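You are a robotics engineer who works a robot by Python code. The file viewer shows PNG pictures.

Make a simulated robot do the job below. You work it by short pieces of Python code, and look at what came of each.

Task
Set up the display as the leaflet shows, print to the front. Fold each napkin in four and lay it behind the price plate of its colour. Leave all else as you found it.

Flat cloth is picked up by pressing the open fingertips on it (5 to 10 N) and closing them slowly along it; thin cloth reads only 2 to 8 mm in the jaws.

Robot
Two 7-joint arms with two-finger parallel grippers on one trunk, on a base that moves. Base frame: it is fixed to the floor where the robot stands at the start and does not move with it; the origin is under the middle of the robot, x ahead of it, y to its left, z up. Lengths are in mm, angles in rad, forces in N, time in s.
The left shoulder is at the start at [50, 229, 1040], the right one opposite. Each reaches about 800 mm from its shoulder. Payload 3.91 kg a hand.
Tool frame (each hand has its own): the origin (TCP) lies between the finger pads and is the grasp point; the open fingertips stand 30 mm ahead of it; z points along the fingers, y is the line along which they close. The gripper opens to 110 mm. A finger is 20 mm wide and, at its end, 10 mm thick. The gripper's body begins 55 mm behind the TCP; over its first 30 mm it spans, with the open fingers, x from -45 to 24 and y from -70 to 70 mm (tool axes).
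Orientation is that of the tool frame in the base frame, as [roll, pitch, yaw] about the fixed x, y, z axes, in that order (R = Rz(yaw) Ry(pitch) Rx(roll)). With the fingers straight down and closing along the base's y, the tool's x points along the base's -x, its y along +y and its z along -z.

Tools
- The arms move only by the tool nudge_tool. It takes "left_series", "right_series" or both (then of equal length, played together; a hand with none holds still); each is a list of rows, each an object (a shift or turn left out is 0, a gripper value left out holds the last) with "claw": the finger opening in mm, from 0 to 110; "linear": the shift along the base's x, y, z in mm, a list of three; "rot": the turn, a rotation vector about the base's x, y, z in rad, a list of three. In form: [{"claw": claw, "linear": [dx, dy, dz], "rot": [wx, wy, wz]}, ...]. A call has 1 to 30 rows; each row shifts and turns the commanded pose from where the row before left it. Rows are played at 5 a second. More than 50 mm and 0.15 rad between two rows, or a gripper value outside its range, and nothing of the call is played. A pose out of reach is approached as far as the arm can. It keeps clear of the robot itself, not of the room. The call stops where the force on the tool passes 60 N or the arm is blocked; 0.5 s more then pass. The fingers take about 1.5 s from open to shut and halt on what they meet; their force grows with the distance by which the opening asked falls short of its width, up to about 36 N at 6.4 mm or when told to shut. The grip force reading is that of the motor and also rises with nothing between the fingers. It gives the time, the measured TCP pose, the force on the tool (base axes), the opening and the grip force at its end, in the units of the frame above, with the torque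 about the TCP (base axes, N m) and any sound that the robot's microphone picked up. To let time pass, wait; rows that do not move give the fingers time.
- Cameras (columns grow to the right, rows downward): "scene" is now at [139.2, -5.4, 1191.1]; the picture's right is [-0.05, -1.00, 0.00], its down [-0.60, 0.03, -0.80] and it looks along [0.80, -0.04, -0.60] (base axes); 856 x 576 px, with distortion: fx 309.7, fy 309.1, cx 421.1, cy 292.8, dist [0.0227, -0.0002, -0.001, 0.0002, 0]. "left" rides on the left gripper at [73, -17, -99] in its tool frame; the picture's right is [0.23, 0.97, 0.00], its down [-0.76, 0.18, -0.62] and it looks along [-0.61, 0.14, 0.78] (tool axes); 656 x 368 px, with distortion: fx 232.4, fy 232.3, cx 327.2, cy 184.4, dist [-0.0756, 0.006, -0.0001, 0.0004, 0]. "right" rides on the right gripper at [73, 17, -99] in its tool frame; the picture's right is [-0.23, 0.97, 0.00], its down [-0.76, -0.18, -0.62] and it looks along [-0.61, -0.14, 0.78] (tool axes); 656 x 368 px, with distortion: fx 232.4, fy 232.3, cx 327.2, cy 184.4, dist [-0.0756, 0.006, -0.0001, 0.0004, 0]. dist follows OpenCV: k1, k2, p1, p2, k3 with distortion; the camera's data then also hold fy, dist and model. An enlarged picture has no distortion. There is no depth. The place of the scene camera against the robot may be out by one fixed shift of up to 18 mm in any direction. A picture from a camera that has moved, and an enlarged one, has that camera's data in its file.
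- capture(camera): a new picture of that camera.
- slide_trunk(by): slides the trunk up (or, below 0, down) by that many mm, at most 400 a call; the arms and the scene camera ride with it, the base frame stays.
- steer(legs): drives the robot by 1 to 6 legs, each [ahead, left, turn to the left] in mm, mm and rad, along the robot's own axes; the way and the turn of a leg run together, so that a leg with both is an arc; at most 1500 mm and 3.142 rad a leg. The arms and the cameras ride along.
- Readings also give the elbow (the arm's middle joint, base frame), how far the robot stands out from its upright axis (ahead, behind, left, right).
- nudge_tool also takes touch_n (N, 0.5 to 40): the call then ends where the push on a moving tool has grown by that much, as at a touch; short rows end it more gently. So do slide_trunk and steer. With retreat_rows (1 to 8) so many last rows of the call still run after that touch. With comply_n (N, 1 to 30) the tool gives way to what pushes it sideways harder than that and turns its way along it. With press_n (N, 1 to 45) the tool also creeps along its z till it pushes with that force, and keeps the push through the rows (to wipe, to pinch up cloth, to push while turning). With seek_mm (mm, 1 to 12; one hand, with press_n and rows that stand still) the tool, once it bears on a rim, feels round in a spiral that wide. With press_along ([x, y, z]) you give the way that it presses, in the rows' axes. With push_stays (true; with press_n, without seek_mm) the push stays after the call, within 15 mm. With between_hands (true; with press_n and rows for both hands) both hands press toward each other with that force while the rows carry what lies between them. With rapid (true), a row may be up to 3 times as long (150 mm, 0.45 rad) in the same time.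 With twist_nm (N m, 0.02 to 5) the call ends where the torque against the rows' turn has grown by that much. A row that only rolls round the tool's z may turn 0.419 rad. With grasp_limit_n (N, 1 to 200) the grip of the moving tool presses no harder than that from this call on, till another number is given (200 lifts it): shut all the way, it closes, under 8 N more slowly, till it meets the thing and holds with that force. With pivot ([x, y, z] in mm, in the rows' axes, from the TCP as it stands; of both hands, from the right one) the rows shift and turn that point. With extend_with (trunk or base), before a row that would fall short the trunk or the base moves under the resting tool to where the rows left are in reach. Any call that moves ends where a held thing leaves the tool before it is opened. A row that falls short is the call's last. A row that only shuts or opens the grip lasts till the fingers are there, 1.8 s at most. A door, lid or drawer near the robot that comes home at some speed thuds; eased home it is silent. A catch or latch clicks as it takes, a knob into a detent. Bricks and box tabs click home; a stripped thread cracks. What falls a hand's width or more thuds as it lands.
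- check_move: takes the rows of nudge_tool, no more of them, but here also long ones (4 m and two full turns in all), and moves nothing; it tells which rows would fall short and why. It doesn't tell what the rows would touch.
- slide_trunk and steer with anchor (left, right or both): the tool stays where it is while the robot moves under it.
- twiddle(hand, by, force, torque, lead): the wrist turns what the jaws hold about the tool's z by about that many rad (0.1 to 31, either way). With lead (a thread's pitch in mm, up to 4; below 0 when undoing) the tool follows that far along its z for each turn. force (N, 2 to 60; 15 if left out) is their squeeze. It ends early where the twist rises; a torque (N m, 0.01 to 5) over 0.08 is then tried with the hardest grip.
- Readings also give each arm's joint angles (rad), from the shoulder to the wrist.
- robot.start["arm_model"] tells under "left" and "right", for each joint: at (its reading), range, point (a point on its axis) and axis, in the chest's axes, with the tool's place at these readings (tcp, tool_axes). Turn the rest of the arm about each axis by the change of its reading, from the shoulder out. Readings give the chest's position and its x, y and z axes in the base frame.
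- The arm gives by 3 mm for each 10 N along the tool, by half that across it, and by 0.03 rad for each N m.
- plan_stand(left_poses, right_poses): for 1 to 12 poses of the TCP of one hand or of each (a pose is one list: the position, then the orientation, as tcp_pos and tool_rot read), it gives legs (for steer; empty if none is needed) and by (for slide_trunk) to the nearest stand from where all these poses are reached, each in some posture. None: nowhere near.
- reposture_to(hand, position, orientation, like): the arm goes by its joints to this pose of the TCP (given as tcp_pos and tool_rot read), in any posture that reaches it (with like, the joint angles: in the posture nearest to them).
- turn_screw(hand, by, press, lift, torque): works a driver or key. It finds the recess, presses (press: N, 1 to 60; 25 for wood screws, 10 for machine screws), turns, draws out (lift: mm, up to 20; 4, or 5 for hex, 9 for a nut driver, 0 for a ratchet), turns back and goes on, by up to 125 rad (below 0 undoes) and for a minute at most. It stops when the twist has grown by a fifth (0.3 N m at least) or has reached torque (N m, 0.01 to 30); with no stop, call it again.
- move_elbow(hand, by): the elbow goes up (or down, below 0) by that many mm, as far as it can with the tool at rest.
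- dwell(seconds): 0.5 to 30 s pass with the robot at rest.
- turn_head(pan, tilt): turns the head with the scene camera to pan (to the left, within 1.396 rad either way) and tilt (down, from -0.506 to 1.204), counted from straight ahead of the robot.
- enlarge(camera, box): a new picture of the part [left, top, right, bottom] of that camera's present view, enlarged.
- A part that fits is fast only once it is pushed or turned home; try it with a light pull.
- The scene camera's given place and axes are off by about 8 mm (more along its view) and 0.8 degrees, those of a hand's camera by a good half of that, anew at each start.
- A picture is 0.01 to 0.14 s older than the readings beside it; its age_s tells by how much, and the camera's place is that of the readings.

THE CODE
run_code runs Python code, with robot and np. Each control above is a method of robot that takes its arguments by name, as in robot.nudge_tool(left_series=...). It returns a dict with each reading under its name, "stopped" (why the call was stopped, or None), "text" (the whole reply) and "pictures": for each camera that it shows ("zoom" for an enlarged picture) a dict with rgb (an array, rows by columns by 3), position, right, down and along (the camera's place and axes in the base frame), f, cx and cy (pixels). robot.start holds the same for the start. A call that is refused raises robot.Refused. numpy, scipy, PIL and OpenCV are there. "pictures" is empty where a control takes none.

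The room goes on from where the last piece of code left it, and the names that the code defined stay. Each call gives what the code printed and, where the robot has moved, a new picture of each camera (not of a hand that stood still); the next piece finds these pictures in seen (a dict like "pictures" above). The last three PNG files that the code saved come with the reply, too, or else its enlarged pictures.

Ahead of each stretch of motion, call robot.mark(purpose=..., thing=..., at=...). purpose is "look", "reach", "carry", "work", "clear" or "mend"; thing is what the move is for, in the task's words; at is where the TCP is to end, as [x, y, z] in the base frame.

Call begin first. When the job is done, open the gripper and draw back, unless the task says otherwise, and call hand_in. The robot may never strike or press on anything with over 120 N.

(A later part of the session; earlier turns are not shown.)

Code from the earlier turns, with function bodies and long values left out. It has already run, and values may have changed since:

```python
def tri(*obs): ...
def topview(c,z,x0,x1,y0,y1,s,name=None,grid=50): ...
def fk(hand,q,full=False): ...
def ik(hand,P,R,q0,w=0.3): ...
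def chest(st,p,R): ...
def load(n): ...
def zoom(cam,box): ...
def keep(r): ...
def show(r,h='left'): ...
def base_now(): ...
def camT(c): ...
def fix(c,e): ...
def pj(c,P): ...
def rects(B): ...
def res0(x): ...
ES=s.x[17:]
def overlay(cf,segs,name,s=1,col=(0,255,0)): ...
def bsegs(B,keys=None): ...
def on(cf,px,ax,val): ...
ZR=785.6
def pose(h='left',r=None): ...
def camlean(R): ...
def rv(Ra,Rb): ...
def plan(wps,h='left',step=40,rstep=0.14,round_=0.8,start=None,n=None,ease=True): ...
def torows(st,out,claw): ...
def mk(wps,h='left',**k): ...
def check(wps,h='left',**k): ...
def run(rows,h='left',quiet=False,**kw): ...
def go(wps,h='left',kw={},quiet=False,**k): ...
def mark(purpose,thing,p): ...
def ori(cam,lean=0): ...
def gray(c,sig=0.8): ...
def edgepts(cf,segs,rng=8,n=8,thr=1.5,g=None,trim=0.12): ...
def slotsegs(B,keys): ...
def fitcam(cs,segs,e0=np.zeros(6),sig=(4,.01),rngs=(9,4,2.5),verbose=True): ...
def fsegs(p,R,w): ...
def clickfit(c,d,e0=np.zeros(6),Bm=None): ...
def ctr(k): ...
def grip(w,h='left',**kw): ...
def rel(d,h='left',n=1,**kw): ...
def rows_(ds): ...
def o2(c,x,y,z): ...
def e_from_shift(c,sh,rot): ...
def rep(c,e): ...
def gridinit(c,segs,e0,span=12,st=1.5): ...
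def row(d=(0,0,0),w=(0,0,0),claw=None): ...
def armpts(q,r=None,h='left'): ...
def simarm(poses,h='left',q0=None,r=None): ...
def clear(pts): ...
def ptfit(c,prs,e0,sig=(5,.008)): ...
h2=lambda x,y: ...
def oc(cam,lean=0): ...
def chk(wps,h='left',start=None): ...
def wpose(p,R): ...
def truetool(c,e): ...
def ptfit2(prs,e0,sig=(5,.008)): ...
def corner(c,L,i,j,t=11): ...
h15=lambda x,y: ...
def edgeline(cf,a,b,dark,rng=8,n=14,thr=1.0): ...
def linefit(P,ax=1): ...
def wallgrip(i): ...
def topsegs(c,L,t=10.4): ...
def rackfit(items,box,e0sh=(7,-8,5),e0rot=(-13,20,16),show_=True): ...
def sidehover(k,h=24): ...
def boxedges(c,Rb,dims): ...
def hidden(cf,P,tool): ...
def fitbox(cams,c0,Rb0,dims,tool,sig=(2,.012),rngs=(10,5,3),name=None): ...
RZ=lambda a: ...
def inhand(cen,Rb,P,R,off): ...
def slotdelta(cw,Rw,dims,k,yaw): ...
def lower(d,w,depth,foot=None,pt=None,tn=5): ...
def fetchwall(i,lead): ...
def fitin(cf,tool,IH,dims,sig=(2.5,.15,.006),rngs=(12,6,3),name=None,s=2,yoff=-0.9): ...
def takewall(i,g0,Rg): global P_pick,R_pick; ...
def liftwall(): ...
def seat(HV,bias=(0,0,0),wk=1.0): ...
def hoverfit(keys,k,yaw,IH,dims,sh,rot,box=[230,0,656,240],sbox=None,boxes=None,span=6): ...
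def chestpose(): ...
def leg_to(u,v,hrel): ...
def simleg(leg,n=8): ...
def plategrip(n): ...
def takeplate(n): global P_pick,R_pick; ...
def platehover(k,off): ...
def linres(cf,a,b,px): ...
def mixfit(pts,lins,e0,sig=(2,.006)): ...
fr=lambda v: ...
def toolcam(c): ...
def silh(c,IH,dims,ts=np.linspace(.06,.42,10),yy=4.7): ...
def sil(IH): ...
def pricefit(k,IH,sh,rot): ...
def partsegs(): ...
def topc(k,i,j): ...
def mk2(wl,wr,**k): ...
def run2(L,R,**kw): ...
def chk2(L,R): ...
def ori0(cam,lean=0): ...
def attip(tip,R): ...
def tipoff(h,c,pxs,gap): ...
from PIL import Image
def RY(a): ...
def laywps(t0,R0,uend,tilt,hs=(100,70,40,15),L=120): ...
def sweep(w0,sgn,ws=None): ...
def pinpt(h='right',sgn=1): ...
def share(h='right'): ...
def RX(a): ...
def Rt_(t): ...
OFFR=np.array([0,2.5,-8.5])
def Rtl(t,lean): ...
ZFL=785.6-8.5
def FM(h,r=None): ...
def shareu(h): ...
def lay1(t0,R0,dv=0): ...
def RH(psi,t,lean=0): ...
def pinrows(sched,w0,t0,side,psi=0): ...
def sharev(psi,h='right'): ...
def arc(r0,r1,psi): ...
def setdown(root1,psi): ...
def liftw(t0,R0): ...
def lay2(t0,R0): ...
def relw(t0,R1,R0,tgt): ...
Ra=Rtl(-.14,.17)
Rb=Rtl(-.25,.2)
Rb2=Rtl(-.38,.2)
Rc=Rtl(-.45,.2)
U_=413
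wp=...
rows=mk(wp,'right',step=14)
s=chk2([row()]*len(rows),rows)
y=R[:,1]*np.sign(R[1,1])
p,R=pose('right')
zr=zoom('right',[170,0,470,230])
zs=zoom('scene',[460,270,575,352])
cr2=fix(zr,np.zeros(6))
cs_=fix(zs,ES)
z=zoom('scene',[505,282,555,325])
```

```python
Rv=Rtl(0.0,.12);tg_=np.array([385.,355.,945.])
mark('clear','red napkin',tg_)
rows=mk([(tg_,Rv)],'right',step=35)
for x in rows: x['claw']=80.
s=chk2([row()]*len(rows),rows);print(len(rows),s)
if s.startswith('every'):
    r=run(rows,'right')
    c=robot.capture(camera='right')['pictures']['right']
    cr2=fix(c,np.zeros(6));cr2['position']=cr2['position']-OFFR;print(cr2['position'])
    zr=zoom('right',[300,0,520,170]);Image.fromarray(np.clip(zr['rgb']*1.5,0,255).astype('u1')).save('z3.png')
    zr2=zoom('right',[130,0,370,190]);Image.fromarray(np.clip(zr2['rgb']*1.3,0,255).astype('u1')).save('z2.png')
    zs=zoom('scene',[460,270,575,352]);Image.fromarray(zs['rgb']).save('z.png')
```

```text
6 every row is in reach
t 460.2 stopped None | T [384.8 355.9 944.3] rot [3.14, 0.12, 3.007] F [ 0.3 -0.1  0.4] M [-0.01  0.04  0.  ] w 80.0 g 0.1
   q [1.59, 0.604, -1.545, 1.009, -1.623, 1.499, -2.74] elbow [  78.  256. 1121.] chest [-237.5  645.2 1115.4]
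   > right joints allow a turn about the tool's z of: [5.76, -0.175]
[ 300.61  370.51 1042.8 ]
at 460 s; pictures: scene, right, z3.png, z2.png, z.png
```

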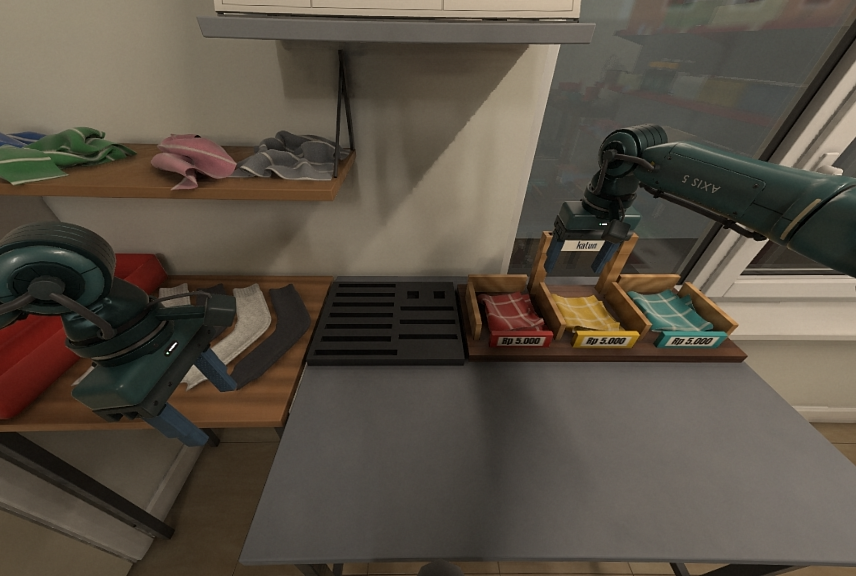

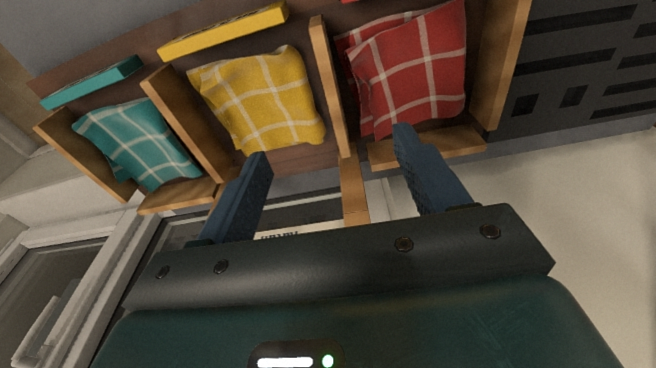

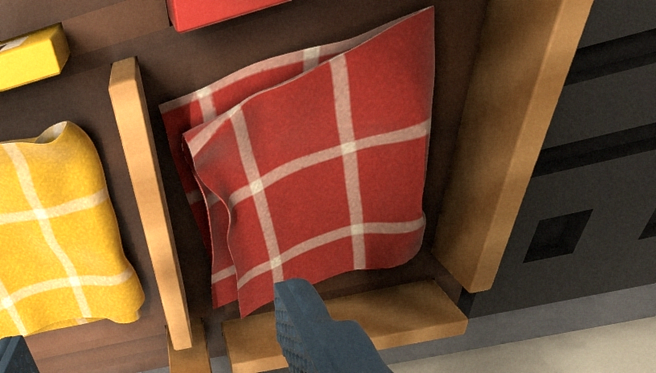

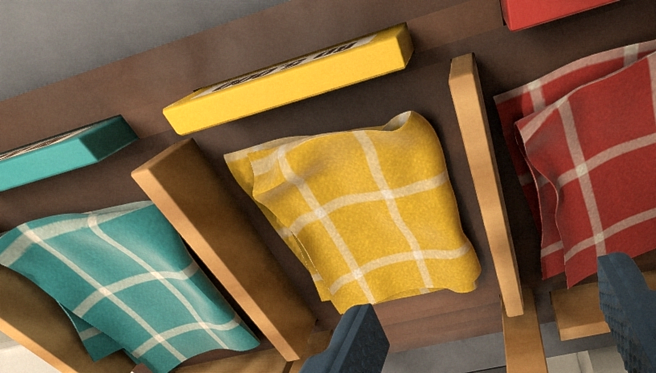

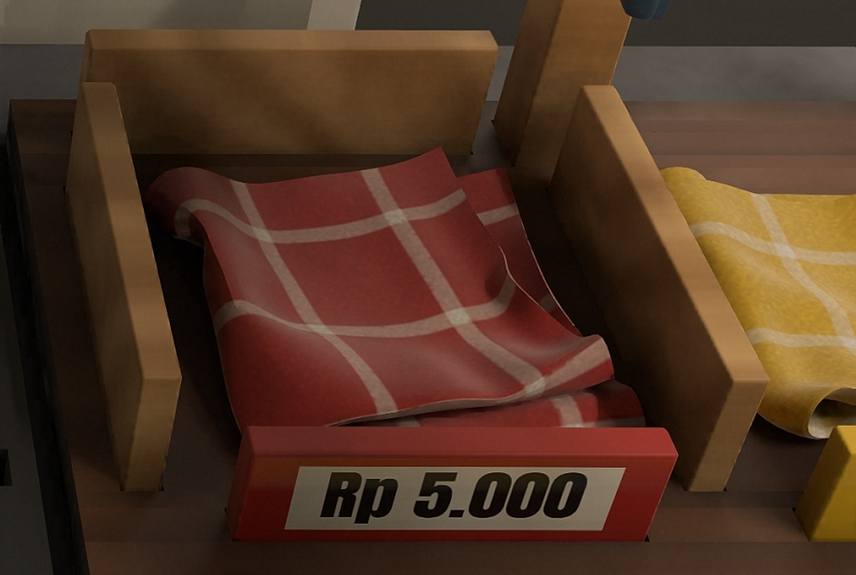

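```python
zr=zoom('right',[60,80,230,210]);Image.fromarray(np.clip(zr['rgb']*1.4,0,255).astype('u1')).save('z3.png')
zs=zoom('scene',[615,272,735,352]);Image.fromarray(np.clip(zs['rgb']*1.3,0,255).astype('u1')).save('z.png')
zs2=zoom('scene',[535,272,655,352]);Image.fromarray(np.clip(zs2['rgb']*1.3,0,255).astype('u1')).save('z2.png')
```

```text
at 460 s; pictures: z3.png, z.png, z2.png
```

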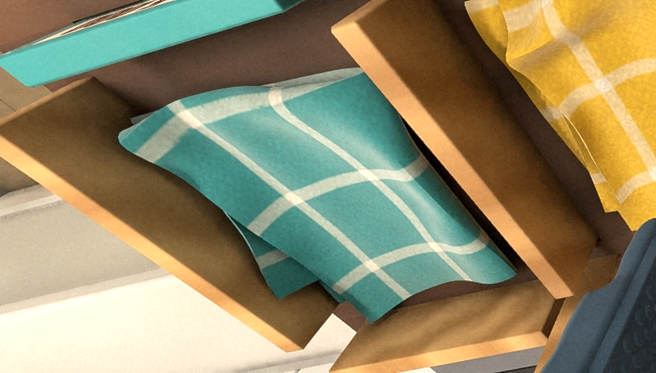

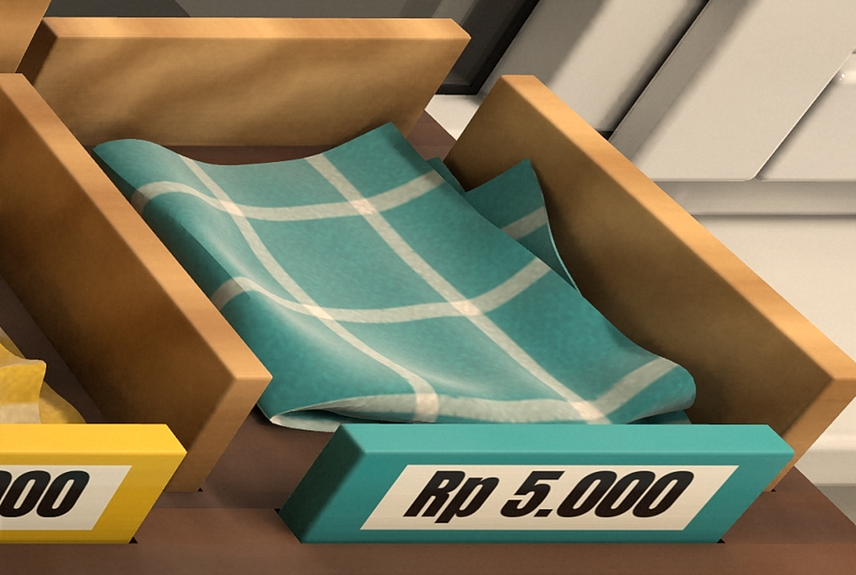

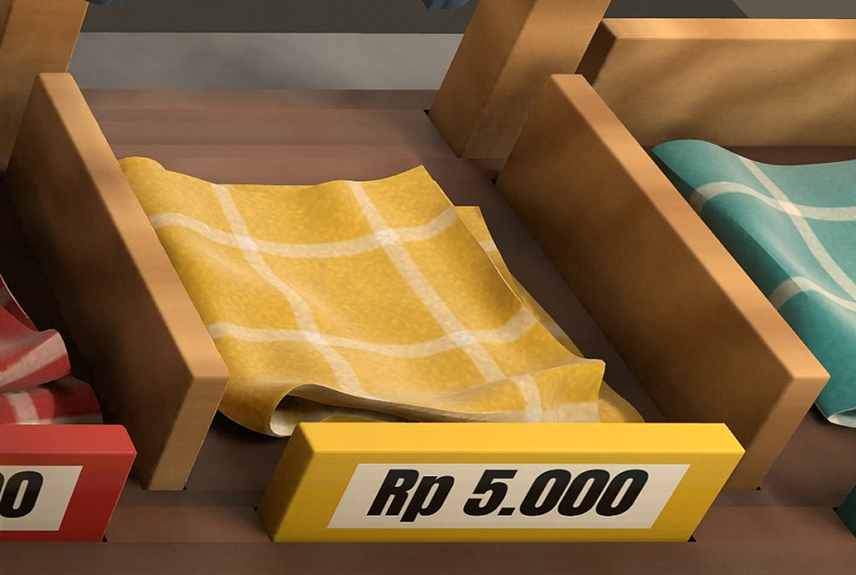

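```python
cs_=fix(zs,ES);cr2=fix(zr,np.zeros(6));cr2['position']=cr2['position']-OFFR
# check pair on a known point: the right wall's rear top corner
for nm,a,b in [('L4',(391,122),(372,323)),('L3',(527,159),(278,299)),('cross',(362,207),(371,266)),('wall rear inner top',(504,76),(303,348))]:
    P,e=tri((cs_,*a),(cr2,*b));print(nm,(P-[0,0,ZR]).round(1),e)
print([(on(cs_,(440,158),2,ZR+h)-[0,0,ZR]).round() for h in (3,8)])
print([(on(cs_,(527,159),1,v)-[0,0,ZR]).round() for v in (31,35)])
print([(on(cs_,(391,122),2,ZR+h)-[0,0,ZR]).round() for h in (15,20,25)])
```

```text
L4 [488.3  51.8  19.3] [2.4, 2.4]
L3 [447.4  42.7  36.5] [2.3, 2.3]
cross [454.9  77.   11.1] [1.5, 1.5]
wall rear inner top [473.7  39.6  48.6] [3.0, 3.0]
[array([492.,  22.,   3.]), array([486.,  29.,   8.])]
[array([457.,  31.,  31.]), array([453.,  35.,  34.])]
[array([496.,  42.,  15.]), array([490.,  49.,  20.]), array([483.,  55.,  25.])]
at 460 s; pictures: none, as the robot has not moved
```

```python
tg_=np.array([130.,260.,950.]);Rv=Rtl(0.05,0.05)
mark('clear','display',tg_)
rows=mk([(tg_,Rv)],'right',step=40)
s=chk2([row()]*len(rows),rows);print(len(rows),s)
if s.startswith('every'):
    r=run(rows,'right');show(r,'left')
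    zs=zoom('scene',[450,200,760,380]);Image.fromarray(zs['rgb']).save('z.png')
    overlay(fix(zs,ES),partsegs(),'ov.png',1)
    z=zoom('scene',[190,0,610,60]);Image.fromarray(z['rgb']).save('z2.png')
```

```text
9 every row is in reach
t 462.5 stopped None | T [130.1 259.6 949.7] rot [3.093, 0.05, 3.0] F [ 0.7 -0.4  0.6] M [0.04 0.1  0.01] w 80.0 g 0.0
   q [1.548, 1.492, -1.466, 2.051, -1.52, 1.576, -2.58] elbow [-144.  109. 1116.] chest [-237.4  645.2 1115.4]
   > right joints allow a turn about the tool's z of: [5.585, -0.349]
t 462.5 stopped None | T [110.7 909.6 918.2] rot [-3.14, -0.155, -1.704] F [0.6 0.3 0.1] M [-0.04  0.07 -0.01] w 60.1 g 0.0
   q [1.162, 1.281, -1.152, 2.232, -1.555, 1.534, -0.639] elbow [ -86. 1166. 1081.] chest [-237.4  645.2 1115.4]
   > right joints allow a turn about the tool's z of: [5.585, -0.349]
at 462 s; pictures: scene, right, z.png, ov.png, z2.png
```

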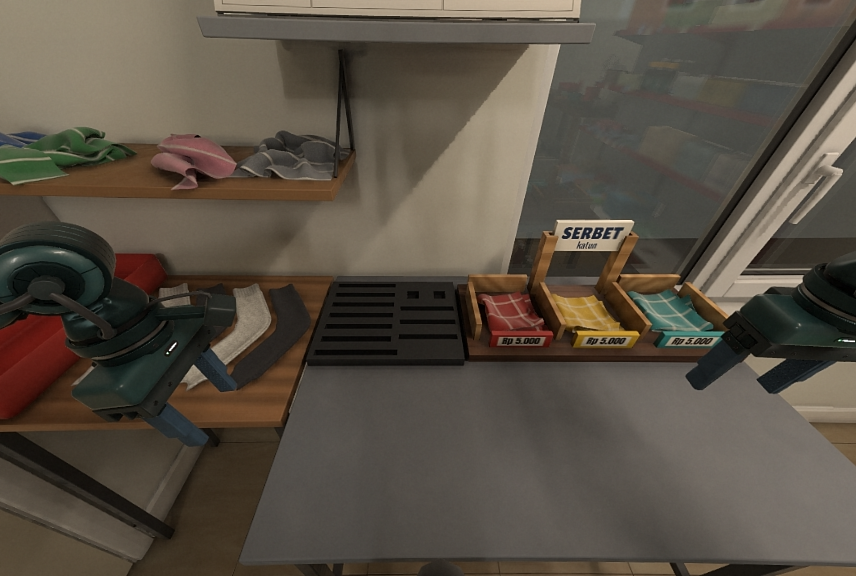

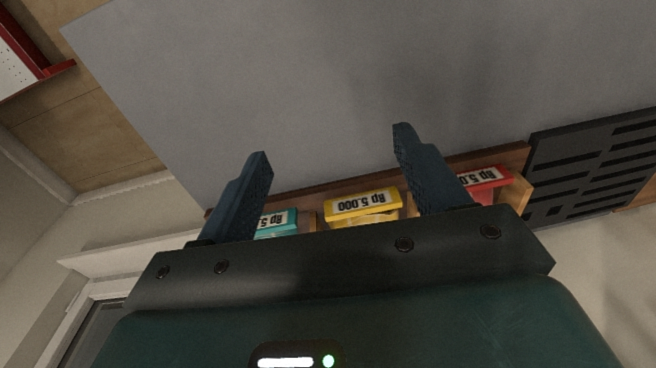

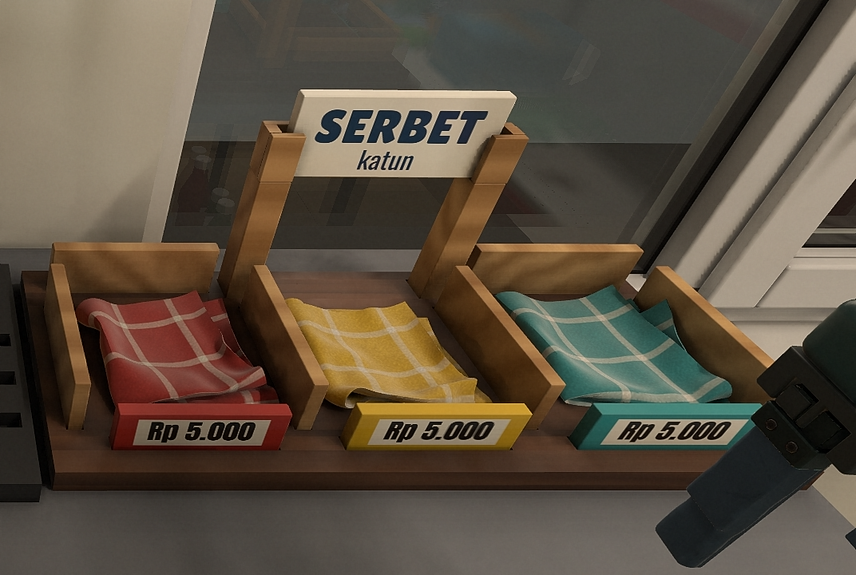

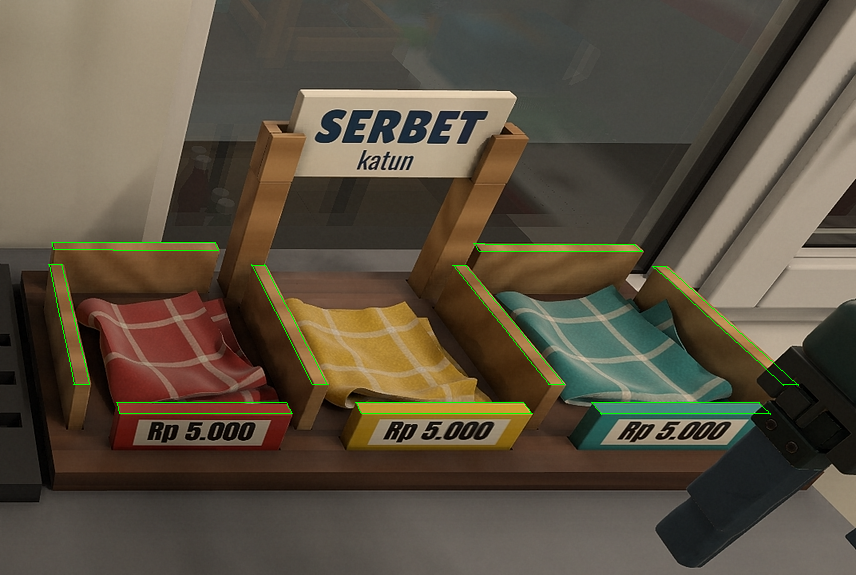

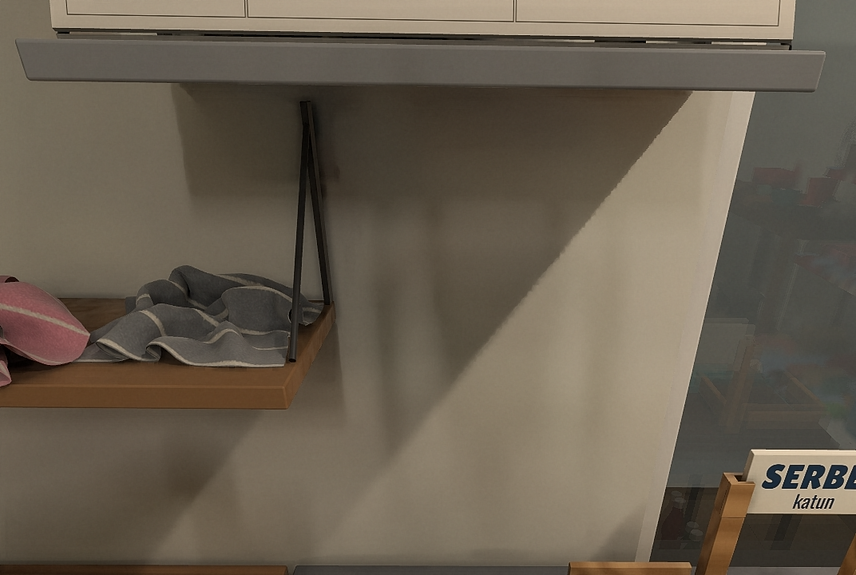

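Request:
hand_in()

```text
Handed in.
```

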